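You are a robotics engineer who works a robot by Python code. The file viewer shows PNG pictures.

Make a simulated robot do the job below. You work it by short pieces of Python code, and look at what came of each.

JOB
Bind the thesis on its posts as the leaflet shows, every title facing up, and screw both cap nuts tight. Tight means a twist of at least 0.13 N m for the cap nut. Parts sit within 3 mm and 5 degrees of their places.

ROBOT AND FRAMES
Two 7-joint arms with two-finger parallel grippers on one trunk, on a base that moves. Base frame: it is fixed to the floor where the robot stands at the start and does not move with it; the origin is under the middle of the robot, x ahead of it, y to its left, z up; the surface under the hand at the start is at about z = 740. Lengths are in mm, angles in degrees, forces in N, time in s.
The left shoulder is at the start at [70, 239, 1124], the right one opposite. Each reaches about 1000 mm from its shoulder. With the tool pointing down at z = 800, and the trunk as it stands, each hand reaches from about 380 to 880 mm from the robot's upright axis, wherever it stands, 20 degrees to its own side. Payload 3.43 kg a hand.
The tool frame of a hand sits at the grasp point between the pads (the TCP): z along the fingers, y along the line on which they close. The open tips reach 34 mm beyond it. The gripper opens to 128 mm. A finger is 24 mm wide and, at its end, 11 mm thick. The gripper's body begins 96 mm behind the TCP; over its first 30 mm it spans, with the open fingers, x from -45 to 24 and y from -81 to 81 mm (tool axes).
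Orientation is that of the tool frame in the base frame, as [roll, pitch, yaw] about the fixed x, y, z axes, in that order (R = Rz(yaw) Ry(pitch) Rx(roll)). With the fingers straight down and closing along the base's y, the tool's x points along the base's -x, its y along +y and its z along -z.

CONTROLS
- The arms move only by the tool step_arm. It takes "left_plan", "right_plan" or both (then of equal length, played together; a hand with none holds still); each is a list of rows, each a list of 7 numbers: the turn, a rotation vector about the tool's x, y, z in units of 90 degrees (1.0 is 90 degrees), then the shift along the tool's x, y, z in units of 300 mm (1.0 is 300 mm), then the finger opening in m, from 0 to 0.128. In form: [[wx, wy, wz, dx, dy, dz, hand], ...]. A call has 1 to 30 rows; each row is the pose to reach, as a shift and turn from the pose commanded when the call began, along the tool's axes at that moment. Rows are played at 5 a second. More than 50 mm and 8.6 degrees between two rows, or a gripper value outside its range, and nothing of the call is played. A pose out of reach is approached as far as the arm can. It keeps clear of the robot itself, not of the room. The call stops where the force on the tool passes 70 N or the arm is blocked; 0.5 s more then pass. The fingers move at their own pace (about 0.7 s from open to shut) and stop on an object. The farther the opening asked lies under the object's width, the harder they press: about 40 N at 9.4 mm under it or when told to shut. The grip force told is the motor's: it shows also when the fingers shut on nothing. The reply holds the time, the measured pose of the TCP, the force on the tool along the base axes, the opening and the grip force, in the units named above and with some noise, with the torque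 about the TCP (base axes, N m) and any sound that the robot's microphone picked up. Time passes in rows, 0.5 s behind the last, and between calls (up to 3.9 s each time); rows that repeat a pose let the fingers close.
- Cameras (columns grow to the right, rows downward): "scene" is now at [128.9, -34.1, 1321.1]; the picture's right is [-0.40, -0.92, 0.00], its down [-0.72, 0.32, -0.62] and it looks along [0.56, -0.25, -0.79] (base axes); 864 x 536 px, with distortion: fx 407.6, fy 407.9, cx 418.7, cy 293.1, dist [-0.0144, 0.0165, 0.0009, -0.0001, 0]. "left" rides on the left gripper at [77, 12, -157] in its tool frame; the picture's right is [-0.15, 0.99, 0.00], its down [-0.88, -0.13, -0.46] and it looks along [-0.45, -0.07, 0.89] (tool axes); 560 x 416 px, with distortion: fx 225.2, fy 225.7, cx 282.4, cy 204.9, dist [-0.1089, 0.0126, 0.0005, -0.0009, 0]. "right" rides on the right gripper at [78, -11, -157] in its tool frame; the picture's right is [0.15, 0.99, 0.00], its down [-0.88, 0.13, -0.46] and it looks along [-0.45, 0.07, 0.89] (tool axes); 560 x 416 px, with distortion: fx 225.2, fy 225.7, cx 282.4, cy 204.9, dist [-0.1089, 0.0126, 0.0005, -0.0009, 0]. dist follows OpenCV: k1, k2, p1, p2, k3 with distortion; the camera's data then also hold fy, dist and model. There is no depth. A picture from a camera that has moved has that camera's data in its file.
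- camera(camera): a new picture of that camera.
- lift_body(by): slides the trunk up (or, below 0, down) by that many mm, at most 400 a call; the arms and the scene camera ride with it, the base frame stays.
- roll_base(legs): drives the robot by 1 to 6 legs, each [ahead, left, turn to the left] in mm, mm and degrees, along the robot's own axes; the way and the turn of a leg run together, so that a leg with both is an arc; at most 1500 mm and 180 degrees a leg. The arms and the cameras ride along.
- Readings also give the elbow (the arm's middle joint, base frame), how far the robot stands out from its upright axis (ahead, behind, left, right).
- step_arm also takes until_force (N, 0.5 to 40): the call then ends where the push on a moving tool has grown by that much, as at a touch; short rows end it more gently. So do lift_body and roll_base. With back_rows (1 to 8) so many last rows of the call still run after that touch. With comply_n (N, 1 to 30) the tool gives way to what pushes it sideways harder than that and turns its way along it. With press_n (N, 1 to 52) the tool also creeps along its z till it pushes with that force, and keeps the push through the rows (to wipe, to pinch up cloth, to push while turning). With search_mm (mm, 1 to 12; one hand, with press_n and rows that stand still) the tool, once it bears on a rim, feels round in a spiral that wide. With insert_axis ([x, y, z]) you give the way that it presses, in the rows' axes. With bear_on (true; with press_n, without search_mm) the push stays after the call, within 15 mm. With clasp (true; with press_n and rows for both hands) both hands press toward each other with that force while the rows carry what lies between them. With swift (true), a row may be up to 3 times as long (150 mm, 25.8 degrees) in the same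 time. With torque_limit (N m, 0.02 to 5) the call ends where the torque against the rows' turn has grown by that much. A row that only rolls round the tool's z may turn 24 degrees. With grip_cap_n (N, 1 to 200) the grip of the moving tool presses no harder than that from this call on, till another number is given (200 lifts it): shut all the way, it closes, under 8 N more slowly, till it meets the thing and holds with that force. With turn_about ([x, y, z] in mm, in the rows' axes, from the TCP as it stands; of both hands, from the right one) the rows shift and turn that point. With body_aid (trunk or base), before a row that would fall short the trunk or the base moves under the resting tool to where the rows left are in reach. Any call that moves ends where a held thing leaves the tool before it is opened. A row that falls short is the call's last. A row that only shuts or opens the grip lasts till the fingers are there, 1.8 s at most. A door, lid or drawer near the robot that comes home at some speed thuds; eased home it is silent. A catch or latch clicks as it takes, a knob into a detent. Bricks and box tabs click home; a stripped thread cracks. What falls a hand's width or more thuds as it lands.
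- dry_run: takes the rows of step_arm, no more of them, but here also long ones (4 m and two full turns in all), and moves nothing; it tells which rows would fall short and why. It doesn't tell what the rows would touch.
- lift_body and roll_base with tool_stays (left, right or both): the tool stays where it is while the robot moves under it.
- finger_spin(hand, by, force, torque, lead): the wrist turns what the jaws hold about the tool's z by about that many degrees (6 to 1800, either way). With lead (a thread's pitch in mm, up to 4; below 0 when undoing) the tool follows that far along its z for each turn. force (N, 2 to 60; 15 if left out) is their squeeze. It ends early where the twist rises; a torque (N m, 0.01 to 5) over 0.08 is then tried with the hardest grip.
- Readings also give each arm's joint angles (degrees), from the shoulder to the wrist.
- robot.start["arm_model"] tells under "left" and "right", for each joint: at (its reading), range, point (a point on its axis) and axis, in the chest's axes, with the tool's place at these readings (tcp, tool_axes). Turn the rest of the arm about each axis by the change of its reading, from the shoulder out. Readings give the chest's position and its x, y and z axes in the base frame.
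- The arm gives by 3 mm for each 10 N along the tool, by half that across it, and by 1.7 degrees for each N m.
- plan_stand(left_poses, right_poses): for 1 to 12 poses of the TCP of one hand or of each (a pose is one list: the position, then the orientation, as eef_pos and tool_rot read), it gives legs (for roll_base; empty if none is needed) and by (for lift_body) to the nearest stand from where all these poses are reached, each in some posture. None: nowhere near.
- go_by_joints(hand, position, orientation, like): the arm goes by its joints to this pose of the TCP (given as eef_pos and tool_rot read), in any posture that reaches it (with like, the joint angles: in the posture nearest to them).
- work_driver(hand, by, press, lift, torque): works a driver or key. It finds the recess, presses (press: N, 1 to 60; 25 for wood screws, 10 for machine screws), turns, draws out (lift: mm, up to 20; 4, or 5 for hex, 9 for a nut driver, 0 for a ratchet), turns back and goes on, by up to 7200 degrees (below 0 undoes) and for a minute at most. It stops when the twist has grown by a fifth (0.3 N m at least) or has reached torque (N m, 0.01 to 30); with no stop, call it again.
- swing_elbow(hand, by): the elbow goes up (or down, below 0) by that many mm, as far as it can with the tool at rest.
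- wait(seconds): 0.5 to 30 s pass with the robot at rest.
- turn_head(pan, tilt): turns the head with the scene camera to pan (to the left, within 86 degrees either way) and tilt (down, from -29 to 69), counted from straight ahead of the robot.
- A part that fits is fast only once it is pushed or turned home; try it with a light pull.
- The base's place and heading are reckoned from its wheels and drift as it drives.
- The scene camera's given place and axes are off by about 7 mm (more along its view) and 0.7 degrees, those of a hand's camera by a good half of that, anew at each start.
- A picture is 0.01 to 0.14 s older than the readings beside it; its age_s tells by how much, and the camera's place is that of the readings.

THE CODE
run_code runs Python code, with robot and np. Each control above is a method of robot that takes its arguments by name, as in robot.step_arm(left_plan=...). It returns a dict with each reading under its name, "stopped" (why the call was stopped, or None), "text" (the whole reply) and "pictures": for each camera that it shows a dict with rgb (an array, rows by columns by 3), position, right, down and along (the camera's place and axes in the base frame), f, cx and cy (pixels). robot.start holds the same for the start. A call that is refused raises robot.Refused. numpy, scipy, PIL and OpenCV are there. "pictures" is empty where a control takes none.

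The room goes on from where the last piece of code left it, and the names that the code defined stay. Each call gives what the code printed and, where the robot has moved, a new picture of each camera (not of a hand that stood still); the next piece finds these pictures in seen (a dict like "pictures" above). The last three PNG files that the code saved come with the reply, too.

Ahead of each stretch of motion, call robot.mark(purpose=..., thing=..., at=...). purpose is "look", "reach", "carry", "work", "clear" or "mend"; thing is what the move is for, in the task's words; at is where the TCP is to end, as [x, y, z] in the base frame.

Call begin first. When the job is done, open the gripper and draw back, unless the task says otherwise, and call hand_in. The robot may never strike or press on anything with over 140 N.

Request:
begin()

```text
The code runs in /workdir/runs/start0.
clock: 0.0
left_eef_pos: [563.0, 28.5, 988.8]
left_tool_rot: [179.9, 0.0, -180.0]
left_force: [0.2, 1.4, -0.2]
left_moment: [0.0, -0.03, 0.01]
left_opening: 128.2
left_finger_force: 0.2
left_joint angles: [89.2, 18.4, -72.6, 101.1, -87.5, 106.9, -97.0]
left_elbow: [485.0, 348.3, 1124.6]
right_eef_pos: [457.0, -356.3, 1004.6]
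right_tool_rot: [180.0, -0.2, 179.9]
right_force: [0.6, -0.1, 0.4]
right_moment: [0.02, 0.01, 0.0]
right_opening: 128.1
right_finger_force: 0.0
right_joint angles: [76.8, 62.9, -51.4, 125.4, -79.0, 115.2, -117.1]
right_elbow: [285.8, -610.6, 1096.0]
trunk travel left (down, up): [-604.0, 336.0]
robot x, y, heading: [1.7, 1.2, -0.3]
stands out: [608.0, 299.0, 414.0, 694.0]
chest position: [3.8, -2.3, 1124.4]
chest axes: [[1.0, 0.0, -0.004], [0.0, 1.0, 0.0013], [0.004, -0.0013, 1.0]]
head pan, tilt: [-23.7, 51.8]
at 0 s; pictures: scene, right, left
```

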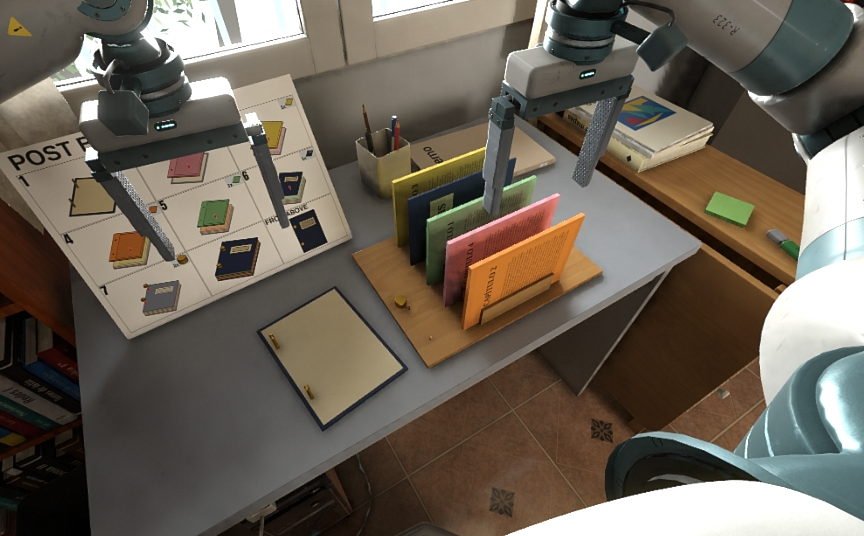

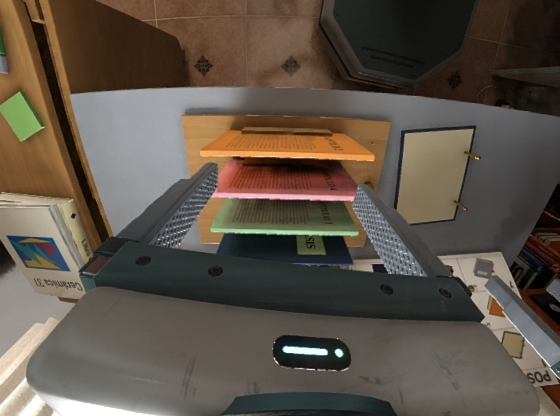

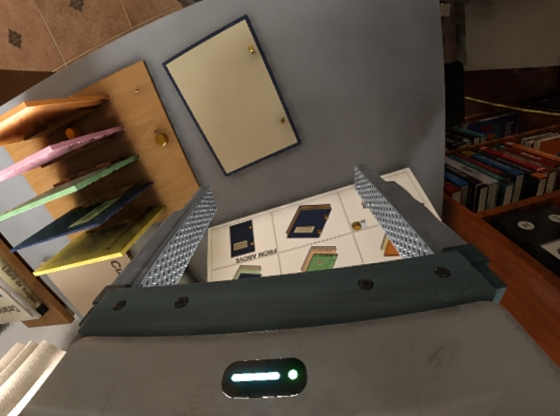

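```python
import cv2, os
from PIL import Image
print(robot.start.keys())
print(robot.start['text'])
P=robot.start['pictures']
for k,v in P.items():
    print(k,{a:b for a,b in v.items() if a!='rgb'})
def crop(p,box,s,name):
    im=Image.fromarray(p['rgb'] if isinstance(p,dict) else p).crop(box)
    im=im.resize((int(im.width*s),int(im.height*s)),Image.LANCZOS); im.save(name); return name
crop(P['scene'],(0,60,380,350),4,'a.png')
crop(P['scene'],(340,110,620,380),4,'b.png')
crop(P['left'],(190,160,450,300),5,'c.png')
print(robot.start['arm_model'])
```

```text
dict_keys(['stopped', 'text', 'clock', 'left_eef_pos', 'left_tool_rot', 'left_force', 'left_moment', 'left_opening', 'left_finger_force', 'left_joint angles', 'left_elbow', 'right_eef_pos', 'right_tool_rot', 'right_force', 'right_moment', 'right_opening', 'right_finger_force', 'right_joint angles', 'right_elbow', 'trunk travel left (down, up)', 'robot x, y, heading', 'stands out', 'chest position', 'chest axes', 'head pan, tilt', 'pictures', 'arm_model'])
clock: 0.0
left_eef_pos: [563.0, 28.5, 988.8]
left_tool_rot: [179.9, 0.0, -180.0]
left_force: [0.2, 1.4, -0.2]
left_moment: [0.0, -0.03, 0.01]
left_opening: 128.2
left_finger_force: 0.2
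left_joint angles: [89.2, 18.4, -72.6, 101.1, -87.5, 106.9, -97.0]
left_elbow: [485.0, 348.3, 1124.6]
right_eef_pos: [457.0, -356.3, 1004.6]
right_tool_rot: [180.0, -0.2, 179.9]
right_force: [0.6, -0.1, 0.4]
right_moment: [0.02, 0.01, 0.0]
right_opening: 128.1
right_finger_force: 0.0
right_joint angles: [76.8, 62.9, -51.4, 125.4, -79.0, 115.2, -117.1]
right_elbow: [285.8, -610.6, 1096.0]
trunk travel left (down, up): [-604.0, 336.0]
robot x, y, heading: [1.7, 1.2, -0.3]
stands out: [608.0, 299.0, 414.0, 694.0]
chest position: [3.8, -2.3, 1124.4]
chest axes: [[1.0, 0.0, -0.004], [0.0, 1.0, 0.0013], [0.004, -0.0013, 1.0]]
head pan, tilt: [-23.7, 51.8]
scene {'position': array([ 128.9,  -34.1, 1321.1]), 'right': array([-4.013e-01, -9.159e-01,  4.000e-04]), 'down': array([-0.7219,  0.3161, -0.6156]), 'along': array([ 0.5637, -0.2473, -0.7881]), 'f': 407.6, 'cx': 418.7, 'cy': 293.1, 'fy': 407.9, 'dist': array([-0.0144,  0.0165,  0.0009, -0.0001,  0.    ]), 'model': 'radial', 'age_s': 0.034}
right {'position': array([ 378.9, -368.5, 1164.2]), 'right': array([-1.469e-01,  9.891e-01,  6.000e-04]), 'down': array([0.8803, 0.1304, 0.456 ]), 'along': array([ 0.4511,  0.0675, -0.8899]), 'f': 225.2, 'cx': 282.4, 'cy': 204.9, 'fy': 225.7, 'dist': array([-0.1089,  0.0126,  0.0005, -0.0009,  0.    ]), 'model': 'radial', 'age_s': 0.044}
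left {'position': array([ 485.5,   38. , 1147.6]), 'right': array([1.477e-01, 9.890e-01, 6.000e-04]), 'down': array([ 0.8809, -0.1317,  0.4546]), 'along': array([ 0.4497, -0.0666, -0.8907]), 'f': 225.2, 'cx': 282.4, 'cy': 204.9, 'fy': 225.7, 'dist': array([-0.1089,  0.0126,  0.0005, -0.0009,  0.    ]), 'model': 'radial', 'age_s': 0.036}
{'left': {'at': [89.22, 18.36, -72.64, 101.14, -87.54, 106.9, -96.99], 'range': [[-66.0, 170.0], [-23.0, 147.0], [-147.0, 147.0], [2.0, 144.0], [-164.0, 164.0], [-115.0, 115.0], [-172.0, 172.0]], 'point': [[65.5, 164.8, 0.4], [65.5, 240.9, 0.3], [187.5, 281.4, -0.9], [482.0, 346.3, 5.9], [526.6, 248.5, 39.0], [552.9, 31.2, 106.1], [553.3, 31.1, 51.1]], 'axis': [[0.0, -1.0, 0.0013], [0.0097, 0.0013, 1.0], [-0.949, -0.315, 0.0096], [0.0848, -0.2845, -0.9549], [-0.1145, 0.9492, -0.293], [0.9925, 0.1219, 0.0069], [-0.0071, 0.0015, 1.0]], 'slides': [False, False, False, False, False, False, False], 'tcp': [554.5, 30.9, -129.9], 'tool_axes': [[-1.0, -0.0002, -0.0071], [-0.0001, 1.0, -0.0015], [0.0071, -0.0015, -1.0]]}, 'right': {'at': [76.8, 62.9, -51.39, 125.41, -79.02, 115.15, -117.1], 'range': [[-66.0, 170.0], [-23.0, 147.0], [-147.0, 147.0], [2.0, 144.0], [-164.0, 164.0], [-115.0, 115.0], [-172.0, 172.0]], 'point': [[65.5, -161.8, 0.8], [65.5, -237.9, 0.9], [122.6, -352.4, -12.1], [282.4, -607.7, -27.6], [353.8, -537.8, 24.1], [447.5, -353.2, 121.7], [447.9, -353.3, 66.7]], 'axis': [[0.0, -1.0, 0.0013], [-0.2245, -0.0013, -0.9745], [0.4439, -0.8904, -0.1011], [-0.3658, -0.283, 0.8866], [0.4095, 0.8065, 0.4264], [-0.8901, 0.4556, -0.0069], [0.0069, -0.0017, -1.0]], 'slides': [False, False, False, False, False, False, False], 'tcp': [449.1, -353.6, -114.2], 'tool_axes': [[-1.0, 0.0001, -0.0069], [0.0001, 1.0, -0.0017], [0.0069, -0.0017, -1.0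]]}}
at 0 s; pictures: a.png, b.png, c.png
```

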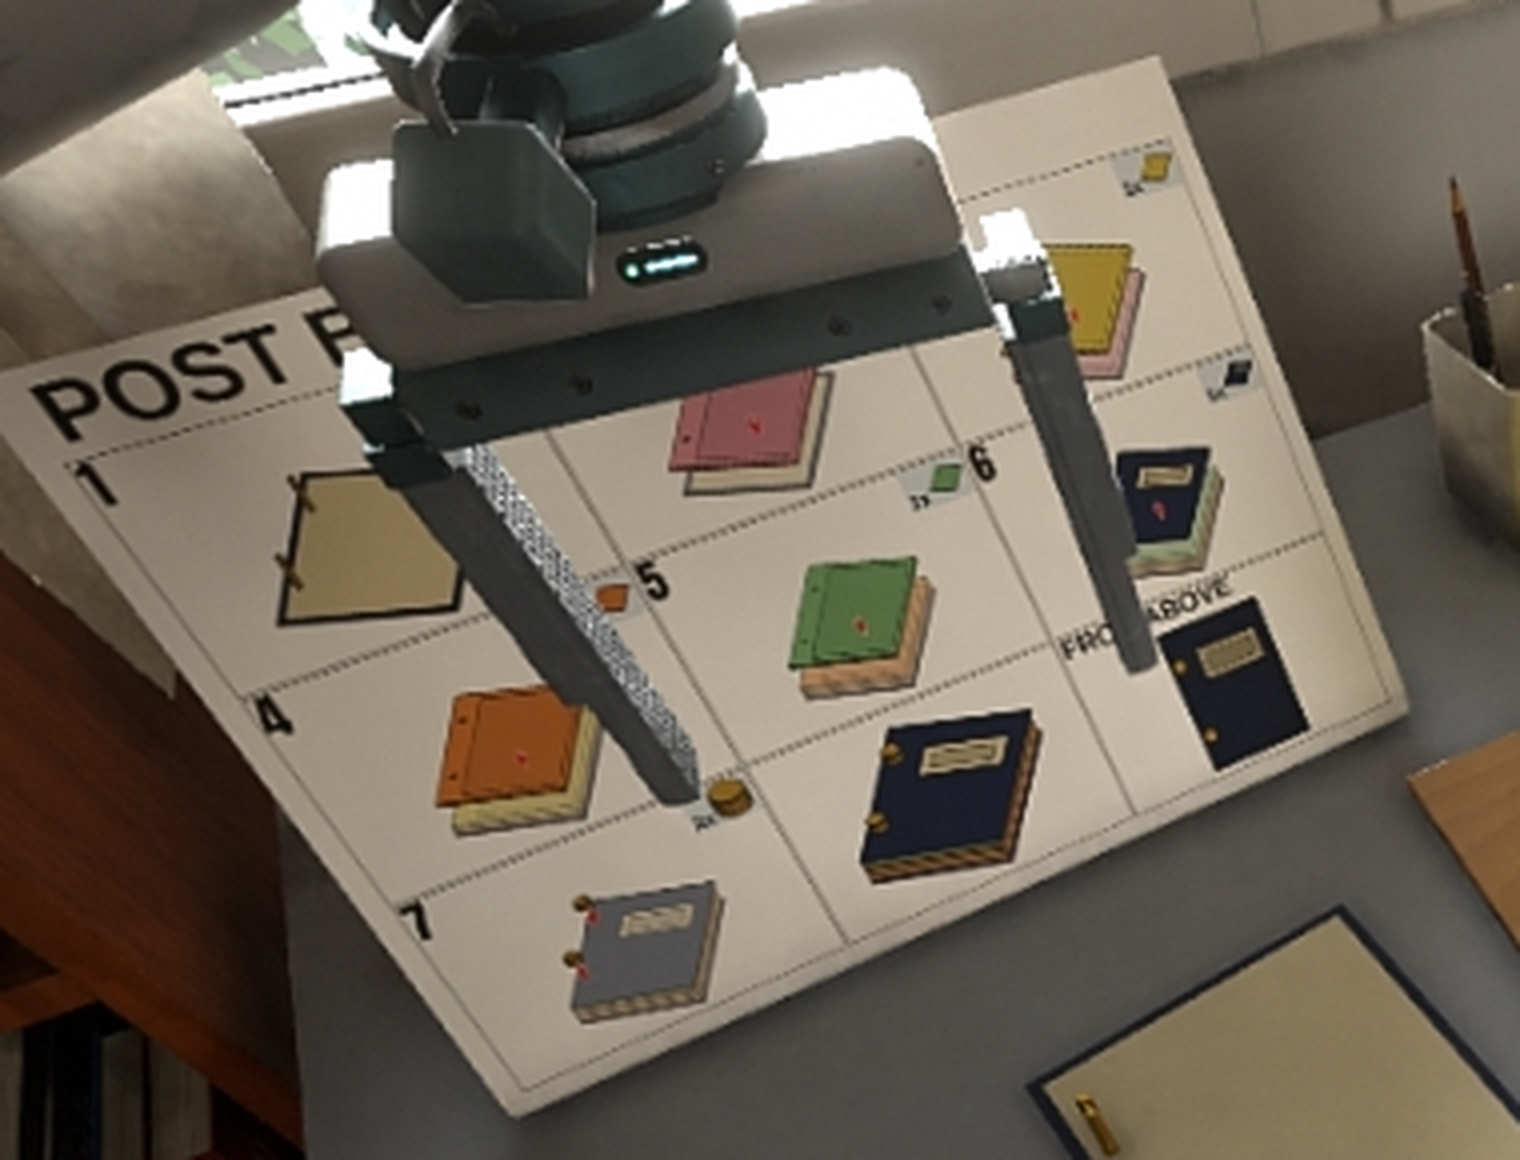

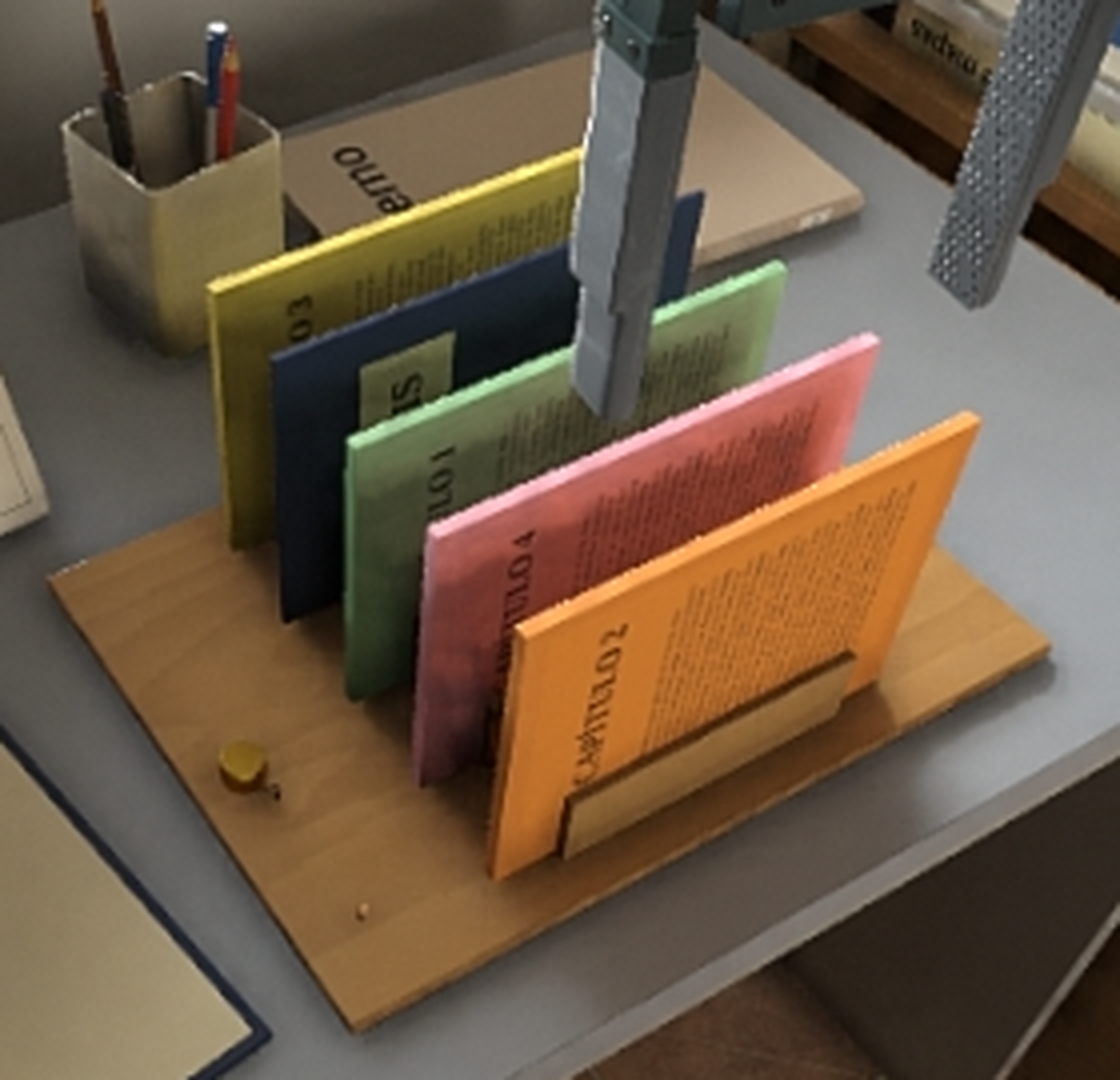

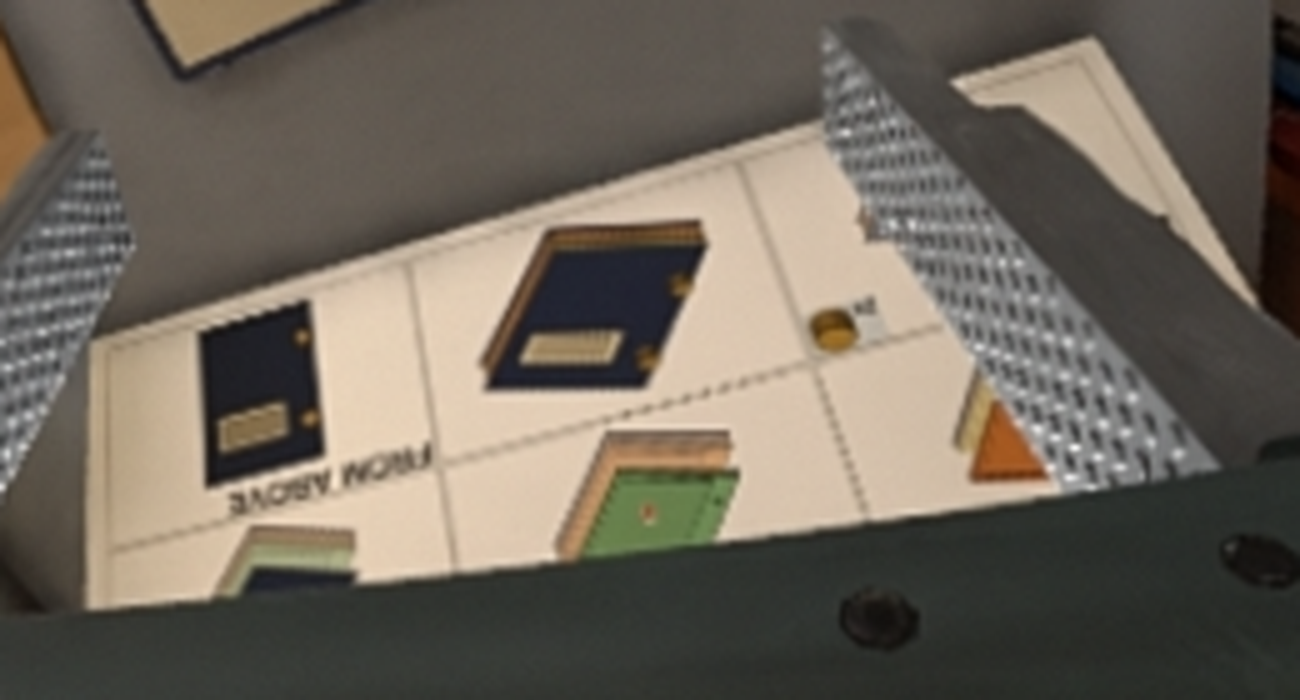

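```python
crop(P['left'],(0,40,220,290),5,'a.png')
crop(P['right'],(170,95,500,280),4,'b.png')
crop(P['scene'],(240,270,450,440),6,'c.png')
```

```text
at 0 s; pictures: a.png, b.png, c.png
```

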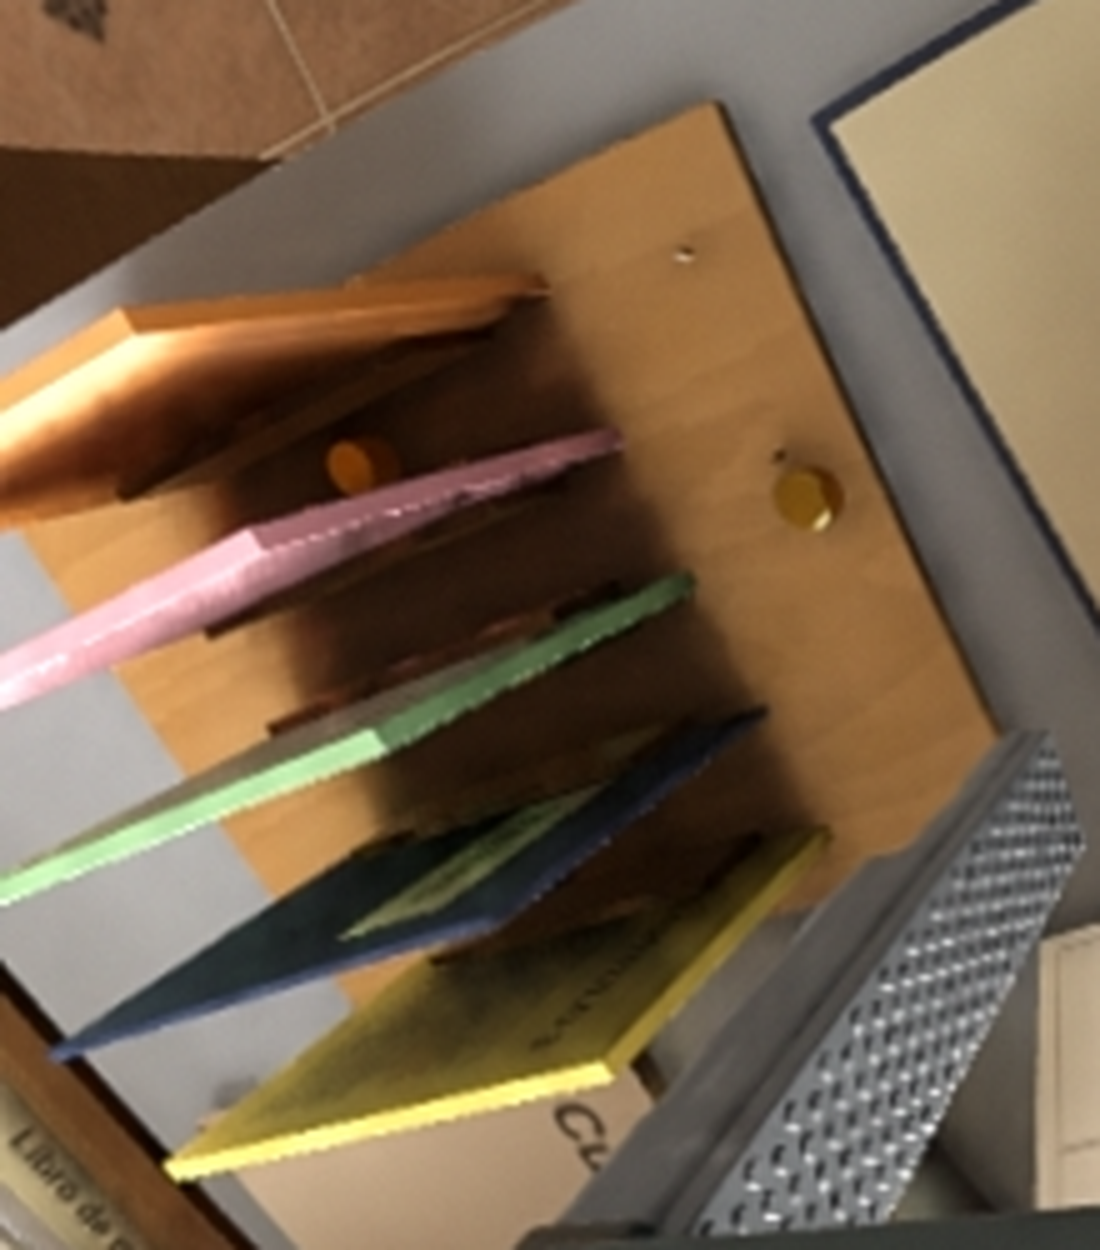

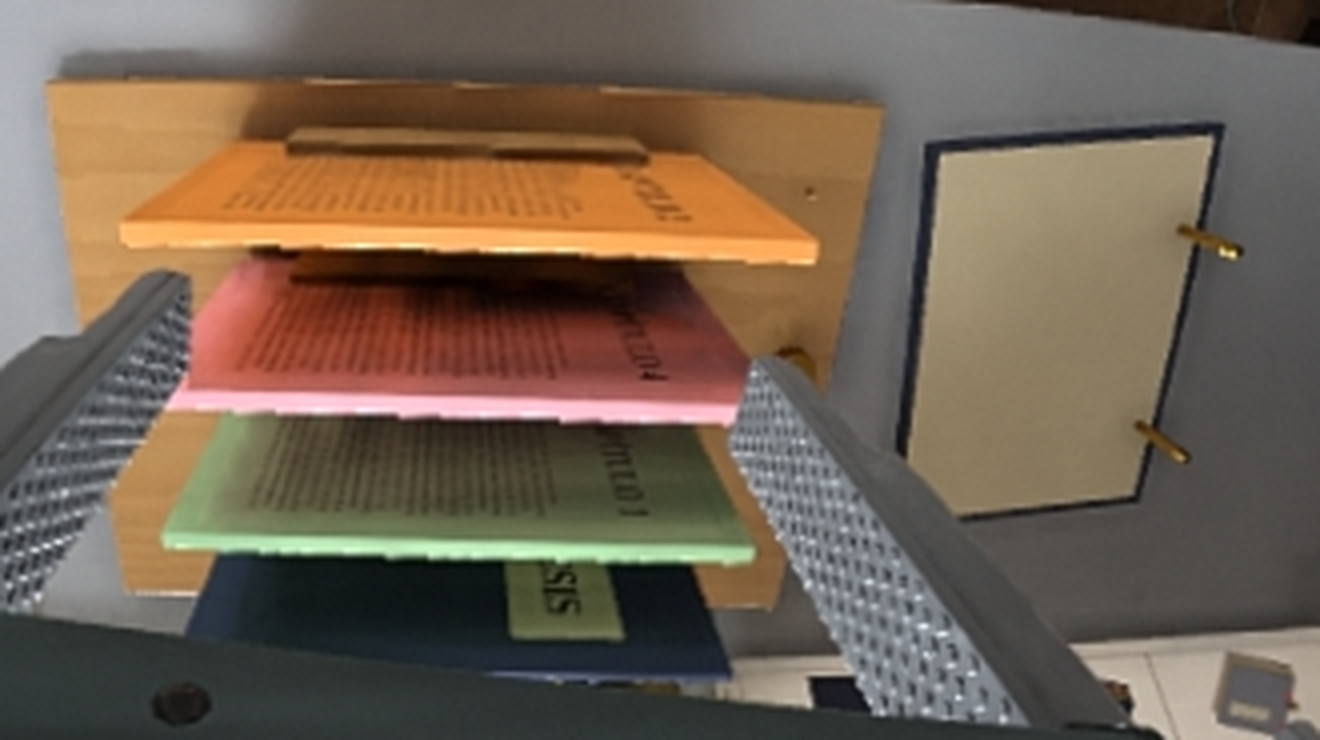

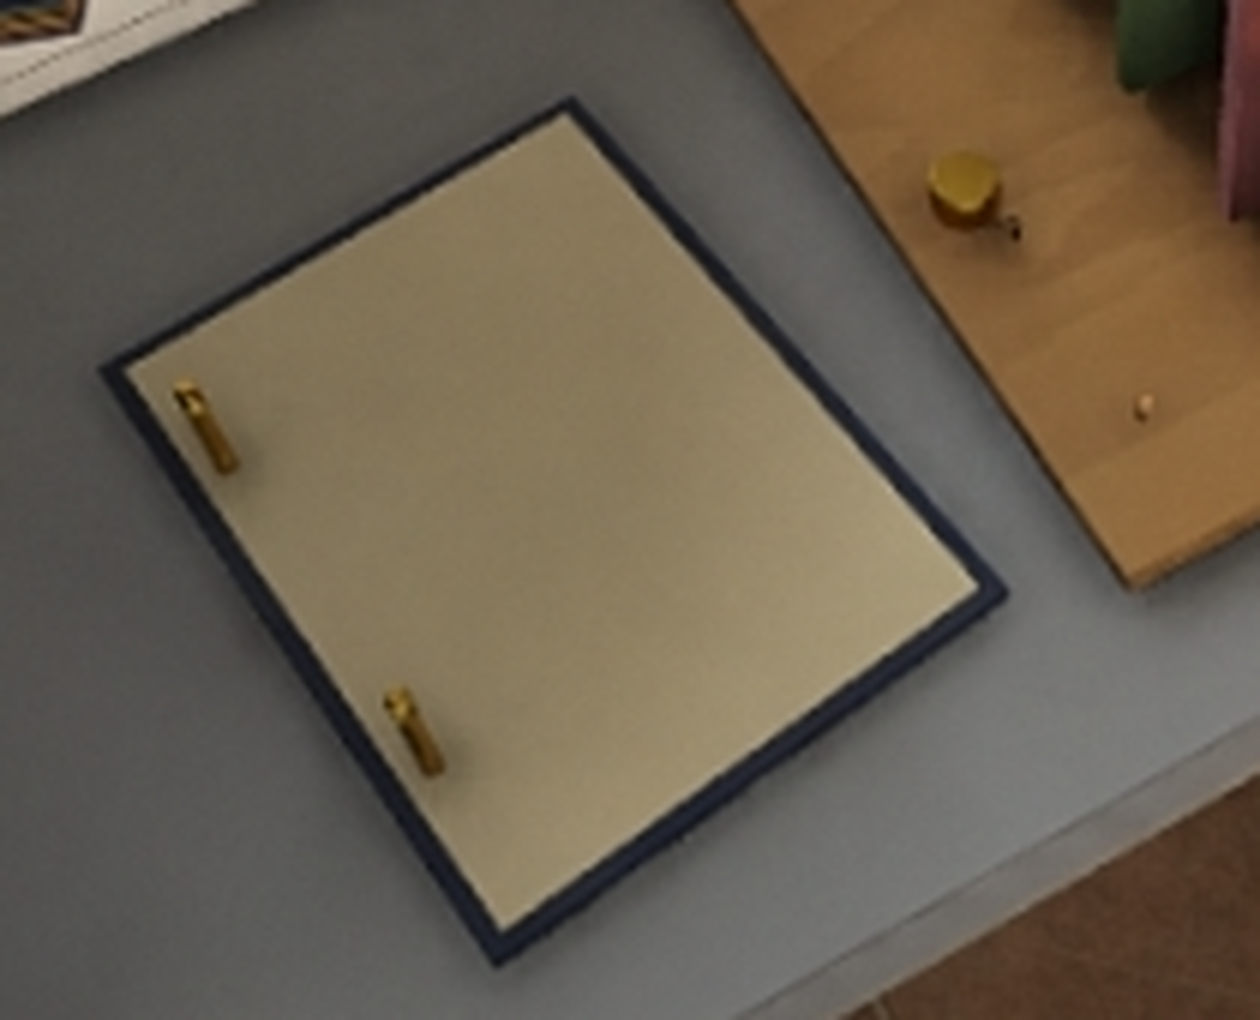

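```python
from scipy.spatial.transform import Rotation as Rot
from scipy.optimize import least_squares
np.set_printoptions(precision=2,suppress=True,linewidth=160)
def Kof(p): return np.array([[p['f'],0,p['cx']],[0,p['fy'],p['cy']],[0,0,1.]])
def Rof(p):
    M=np.array([p['right'],p['down'],p['along']]).T
    u,s,vt=np.linalg.svd(M); return u@vt
def ray(p,uv):
    x=cv2.undistortPointsIter(np.array([[uv]],float),Kof(p),np.array(p['dist'],float),None,None,(3,100,1e-9))[0,0]
    d=Rof(p)@np.array([x[0],x[1],1.]); return np.array(p['position'],float),d/np.linalg.norm(d)
def proj(p,X):
    X=np.atleast_2d(np.array(X,float)); Xc=(X-p['position'])@Rof(p)
    return cv2.projectPoints(Xc,np.zeros(3),np.zeros(3),Kof(p),np.array(p['dist'],float))[0][:,0]
def onz(p,uv,z):
    o,d=ray(p,uv); return o+d*(z-o[2])/d[2]
def tri(*obs):
    A=np.zeros((3,3));b=np.zeros(3);rs=[ray(p,uv) for p,uv in obs]
    for o,d in rs:
        M=np.eye(3)-np.outer(d,d);A+=M;b+=M@o
    X=np.linalg.solve(A,b)
    return X,[round(float(np.linalg.norm(np.cross(X-o,d))),1) for o,d in rs]
def avg(cam,n=8):
    ps=[robot.camera(camera=cam)['pictures'][cam] for i in range(n)]
    q=dict(ps[-1]); q['rgb']=np.clip(np.mean([p['rgb'].astype(float) for p in ps],0)+.5,0,255).astype(np.uint8)
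    for k in ['position','right','down','along']: q[k]=np.mean([p[k] for p in ps],0)
    return q
r=robot.camera(camera='scene'); print(r['text'])
S0=avg('scene');L0=avg('left');R0=avg('right')
print(robot.camera(camera='scene').get('clock'))
def gcrop(p,box,s,name,step=10,pts=None,gam=1):
    a=p['rgb'] if isinstance(p,dict) else p
    a=(255*(a/255.)**gam).astype(np.uint8)
    im=Image.fromarray(a).crop(box)
    im=np.array(im.resize((int(im.width*s),int(im.height*s)),Image.BICUBIC))
    for x in range((box[0]//step+1)*step,box[2],step):
        X=int((x-box[0]+.5)*s); cv2.line(im,(X,0),(X,8),(255,255,0),1); cv2.putText(im,str(x),(X-12,20),0,0.4,(255,255,0),1)
        for y in range((box[1]//step+1)*step,box[3],step):
            cv2.circle(im,(X,int((y-box[1]+.5)*s)),1,(0,255,255),-1)
    for y in range((box[1]//step+1)*step,box[3],step):
        Y=int((y-box[1]+.5)*s); cv2.line(im,(0,Y),(8,Y),(255,255,0),1); cv2.putText(im,str(y),(10,Y+4),0,0.4,(255,255,0),1)
    if pts is not None:
        for u,v in pts:
            cv2.circle(im,(int(round((u-box[0]+.5)*s)),int(round((v-box[1]+.5)*s))),2,(255,0,0),-1)
    Image.fromarray(im).save(name)
gcrop(S0,(245,275,445,440),7,'a.png')
gcrop(L0,(125,5,315,185),7,'b.png')
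gcrop(R0,(360,110,500,235),9,'c.png')
```

```text
taken
None
at 0 s; pictures: a.png, b.png, c.png
```

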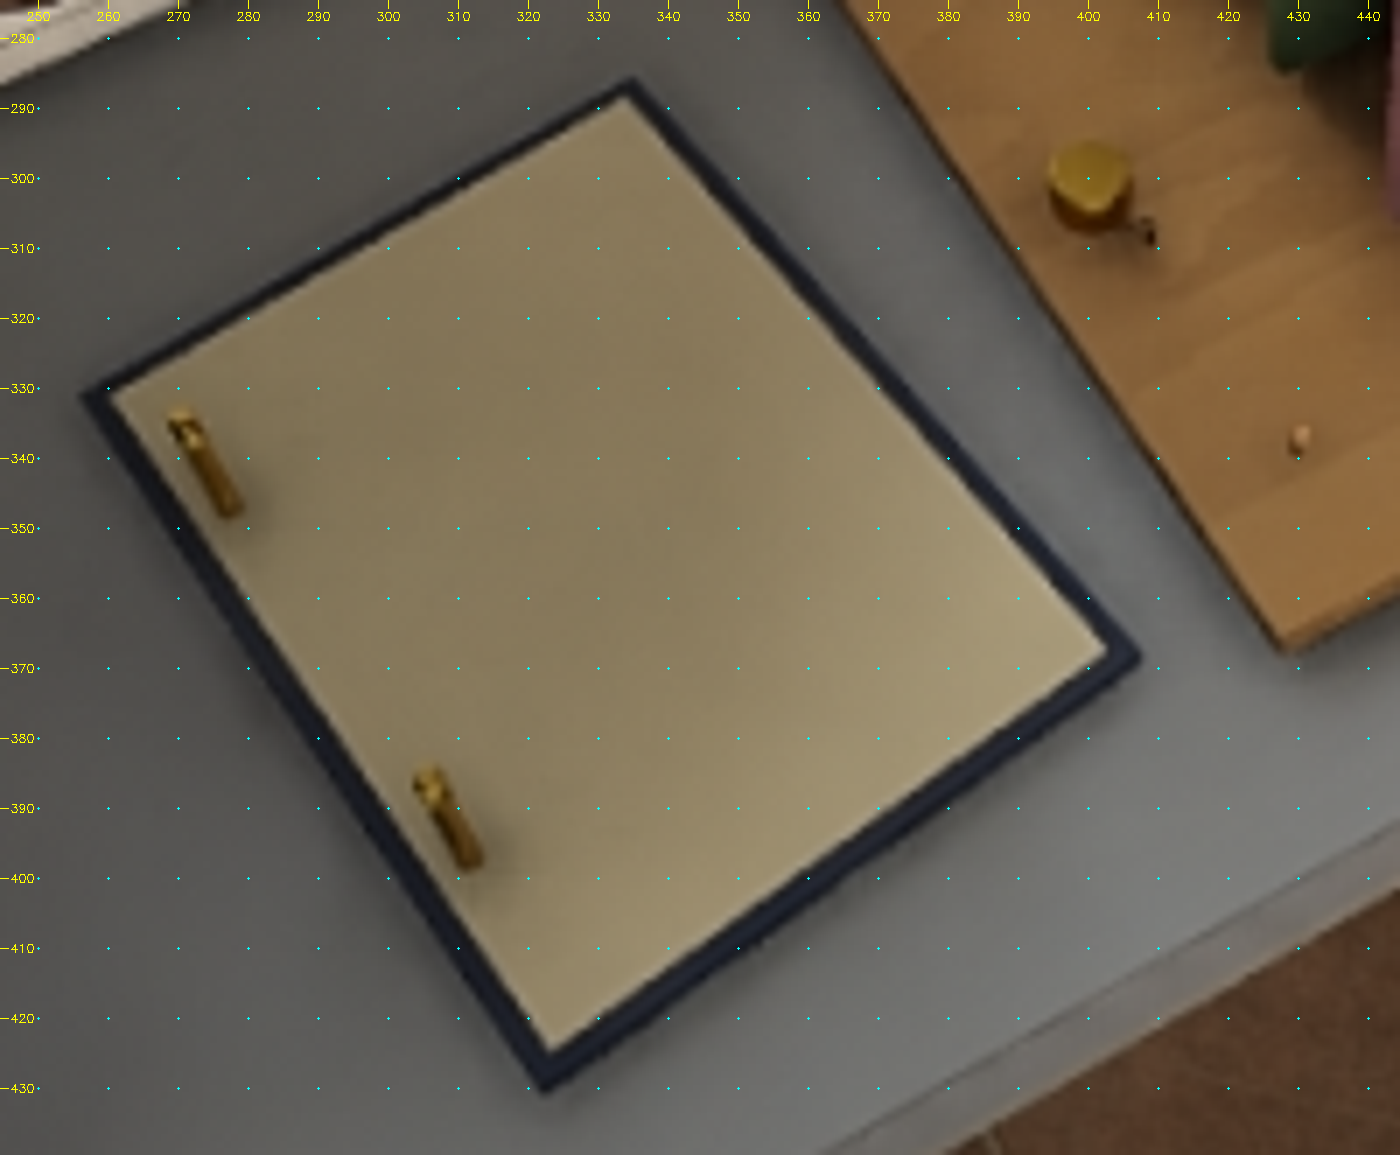

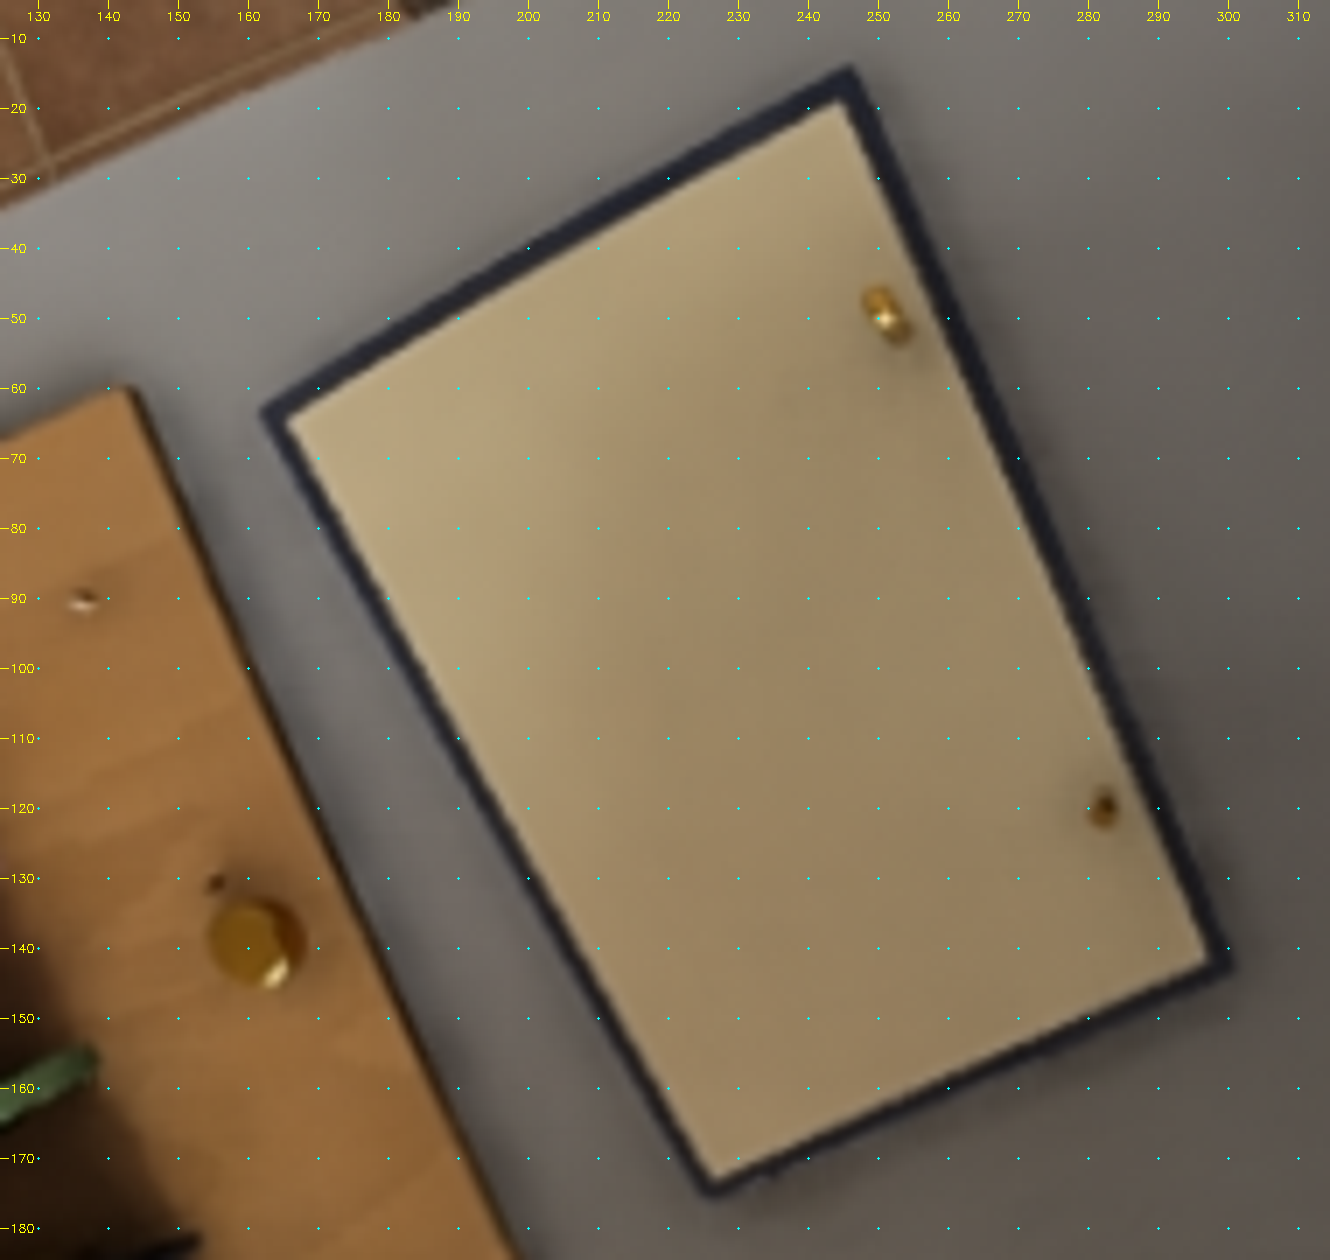

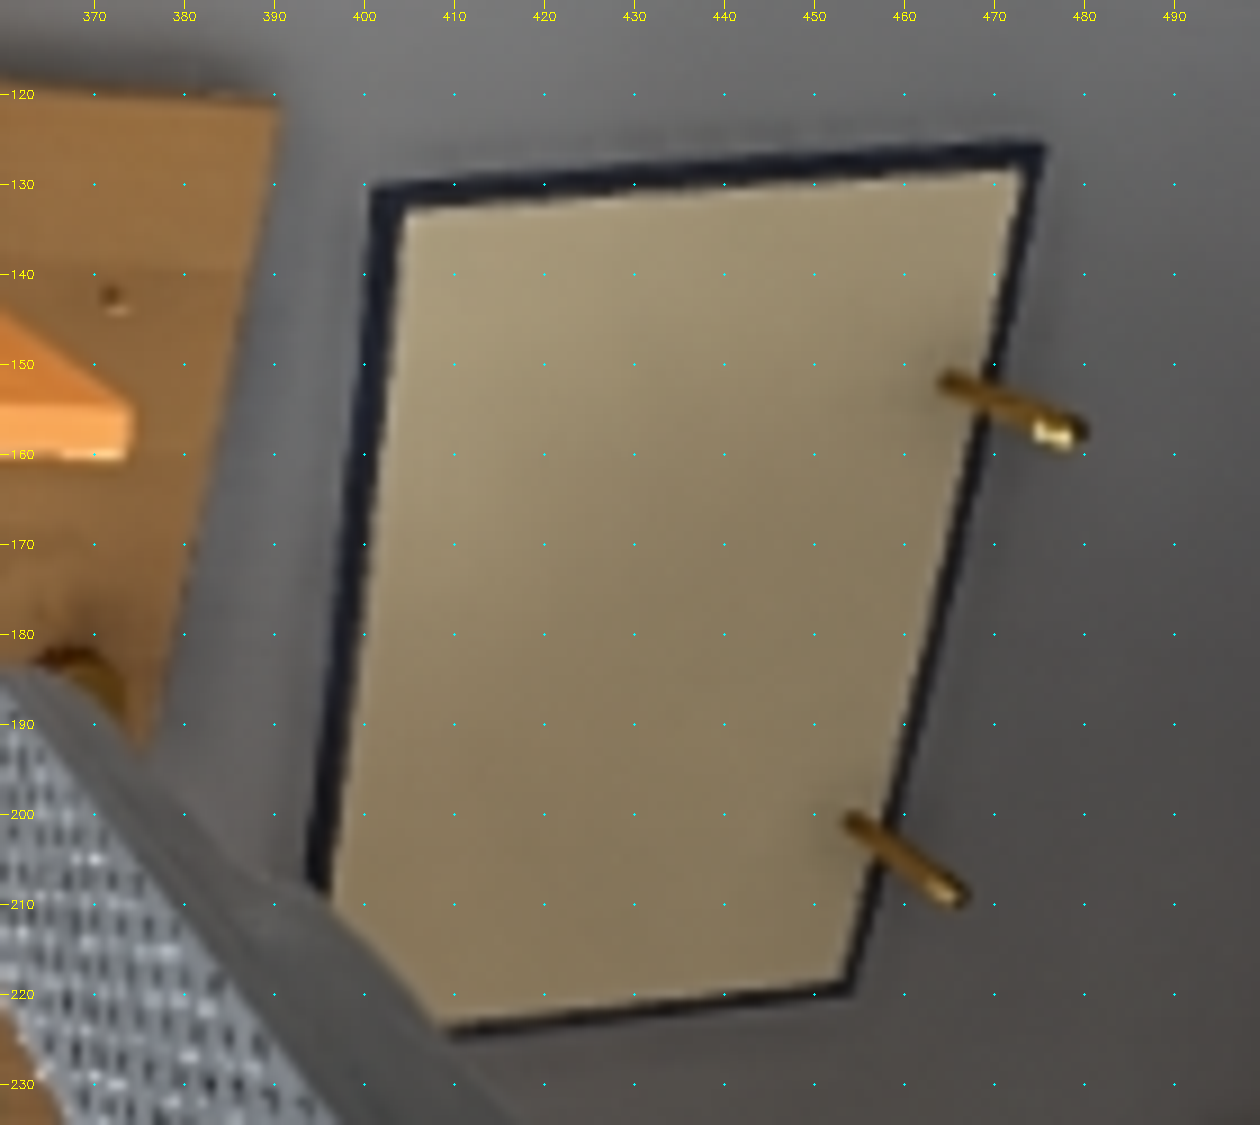

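```python
def px(box,s,X,Y): return (X/s+box[0]-.5,Y/s+box[1]-.5)
a=lambda X,Y:(S0,px((245,275),7,X,Y)); b=lambda X,Y:(L0,px((125,5),7,X,Y)); c=lambda X,Y:(R0,px((360,110),9,X,Y))
OBS={
'in_farleft':[a(108,398),b(1207,958),c(845,982)],
'in_farright':[a(627,95),b(714,1183)],
'in_nearright':[a(1108,650),b(285,422),c(405,213)],
'in_nearleft':[a(551,1053),b(840,100),c(1022,168)],
'postfar_base':[a(231,509),b(1104,806),c(853,822)],
'postfar_top':[a(179,417),b(1104,812),c(960,898)],
'postnear_base':[a(470,861),b(898,332),c(947,381)],
'postnear_top':[a(426,774),b(877,300),c(1080,433)],
'pin1':[a(1297,449),b(85,597),c(111,296)],
'board_nl':[a(1284,643),b(130,386),c(281,108)],
'nut1':[a(1090,175),b(246,946)],
}
for k,v in OBS.items(): print(k,*tri(*v))
gcrop(S0,(380,140,610,340),6,'a.png')
gcrop(L0,(0,80,180,290),6,'b.png')
gcrop(R0,(175,105,400,275),6,'c.png')
```

```text
in_farleft [565.87  55.31 753.07] [4.4, 3.7, 1.4]
in_farright [601.73 -79.83 760.3 ] [2.2, 2.2]
in_nearright [ 410.35 -135.14  753.13] [4.0, 2.9, 2.7]
in_nearleft [372.28   1.98 752.13] [4.2, 3.2, 1.9]
postfar_base [525.2   35.39 751.69] [4.1, 4.0, 2.4]
postfar_top [524.02  35.5  791.53] [4.6, 3.3, 2.1]
postnear_base [419.02   6.09 752.03] [4.7, 3.6, 2.0]
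postnear_top [419.43   6.48 792.44] [4.6, 3.4, 2.4]
pin1 [ 437.07 -193.4   758.6 ] [4.2, 2.2, 3.1]
board_nl [ 395.31 -169.58  754.97] [2.7, 1.7, 2.5]
nut1 [ 520.66 -173.23  775.42] [2.0, 2.0]
at 0 s; pictures: a.png, b.png, c.png
```

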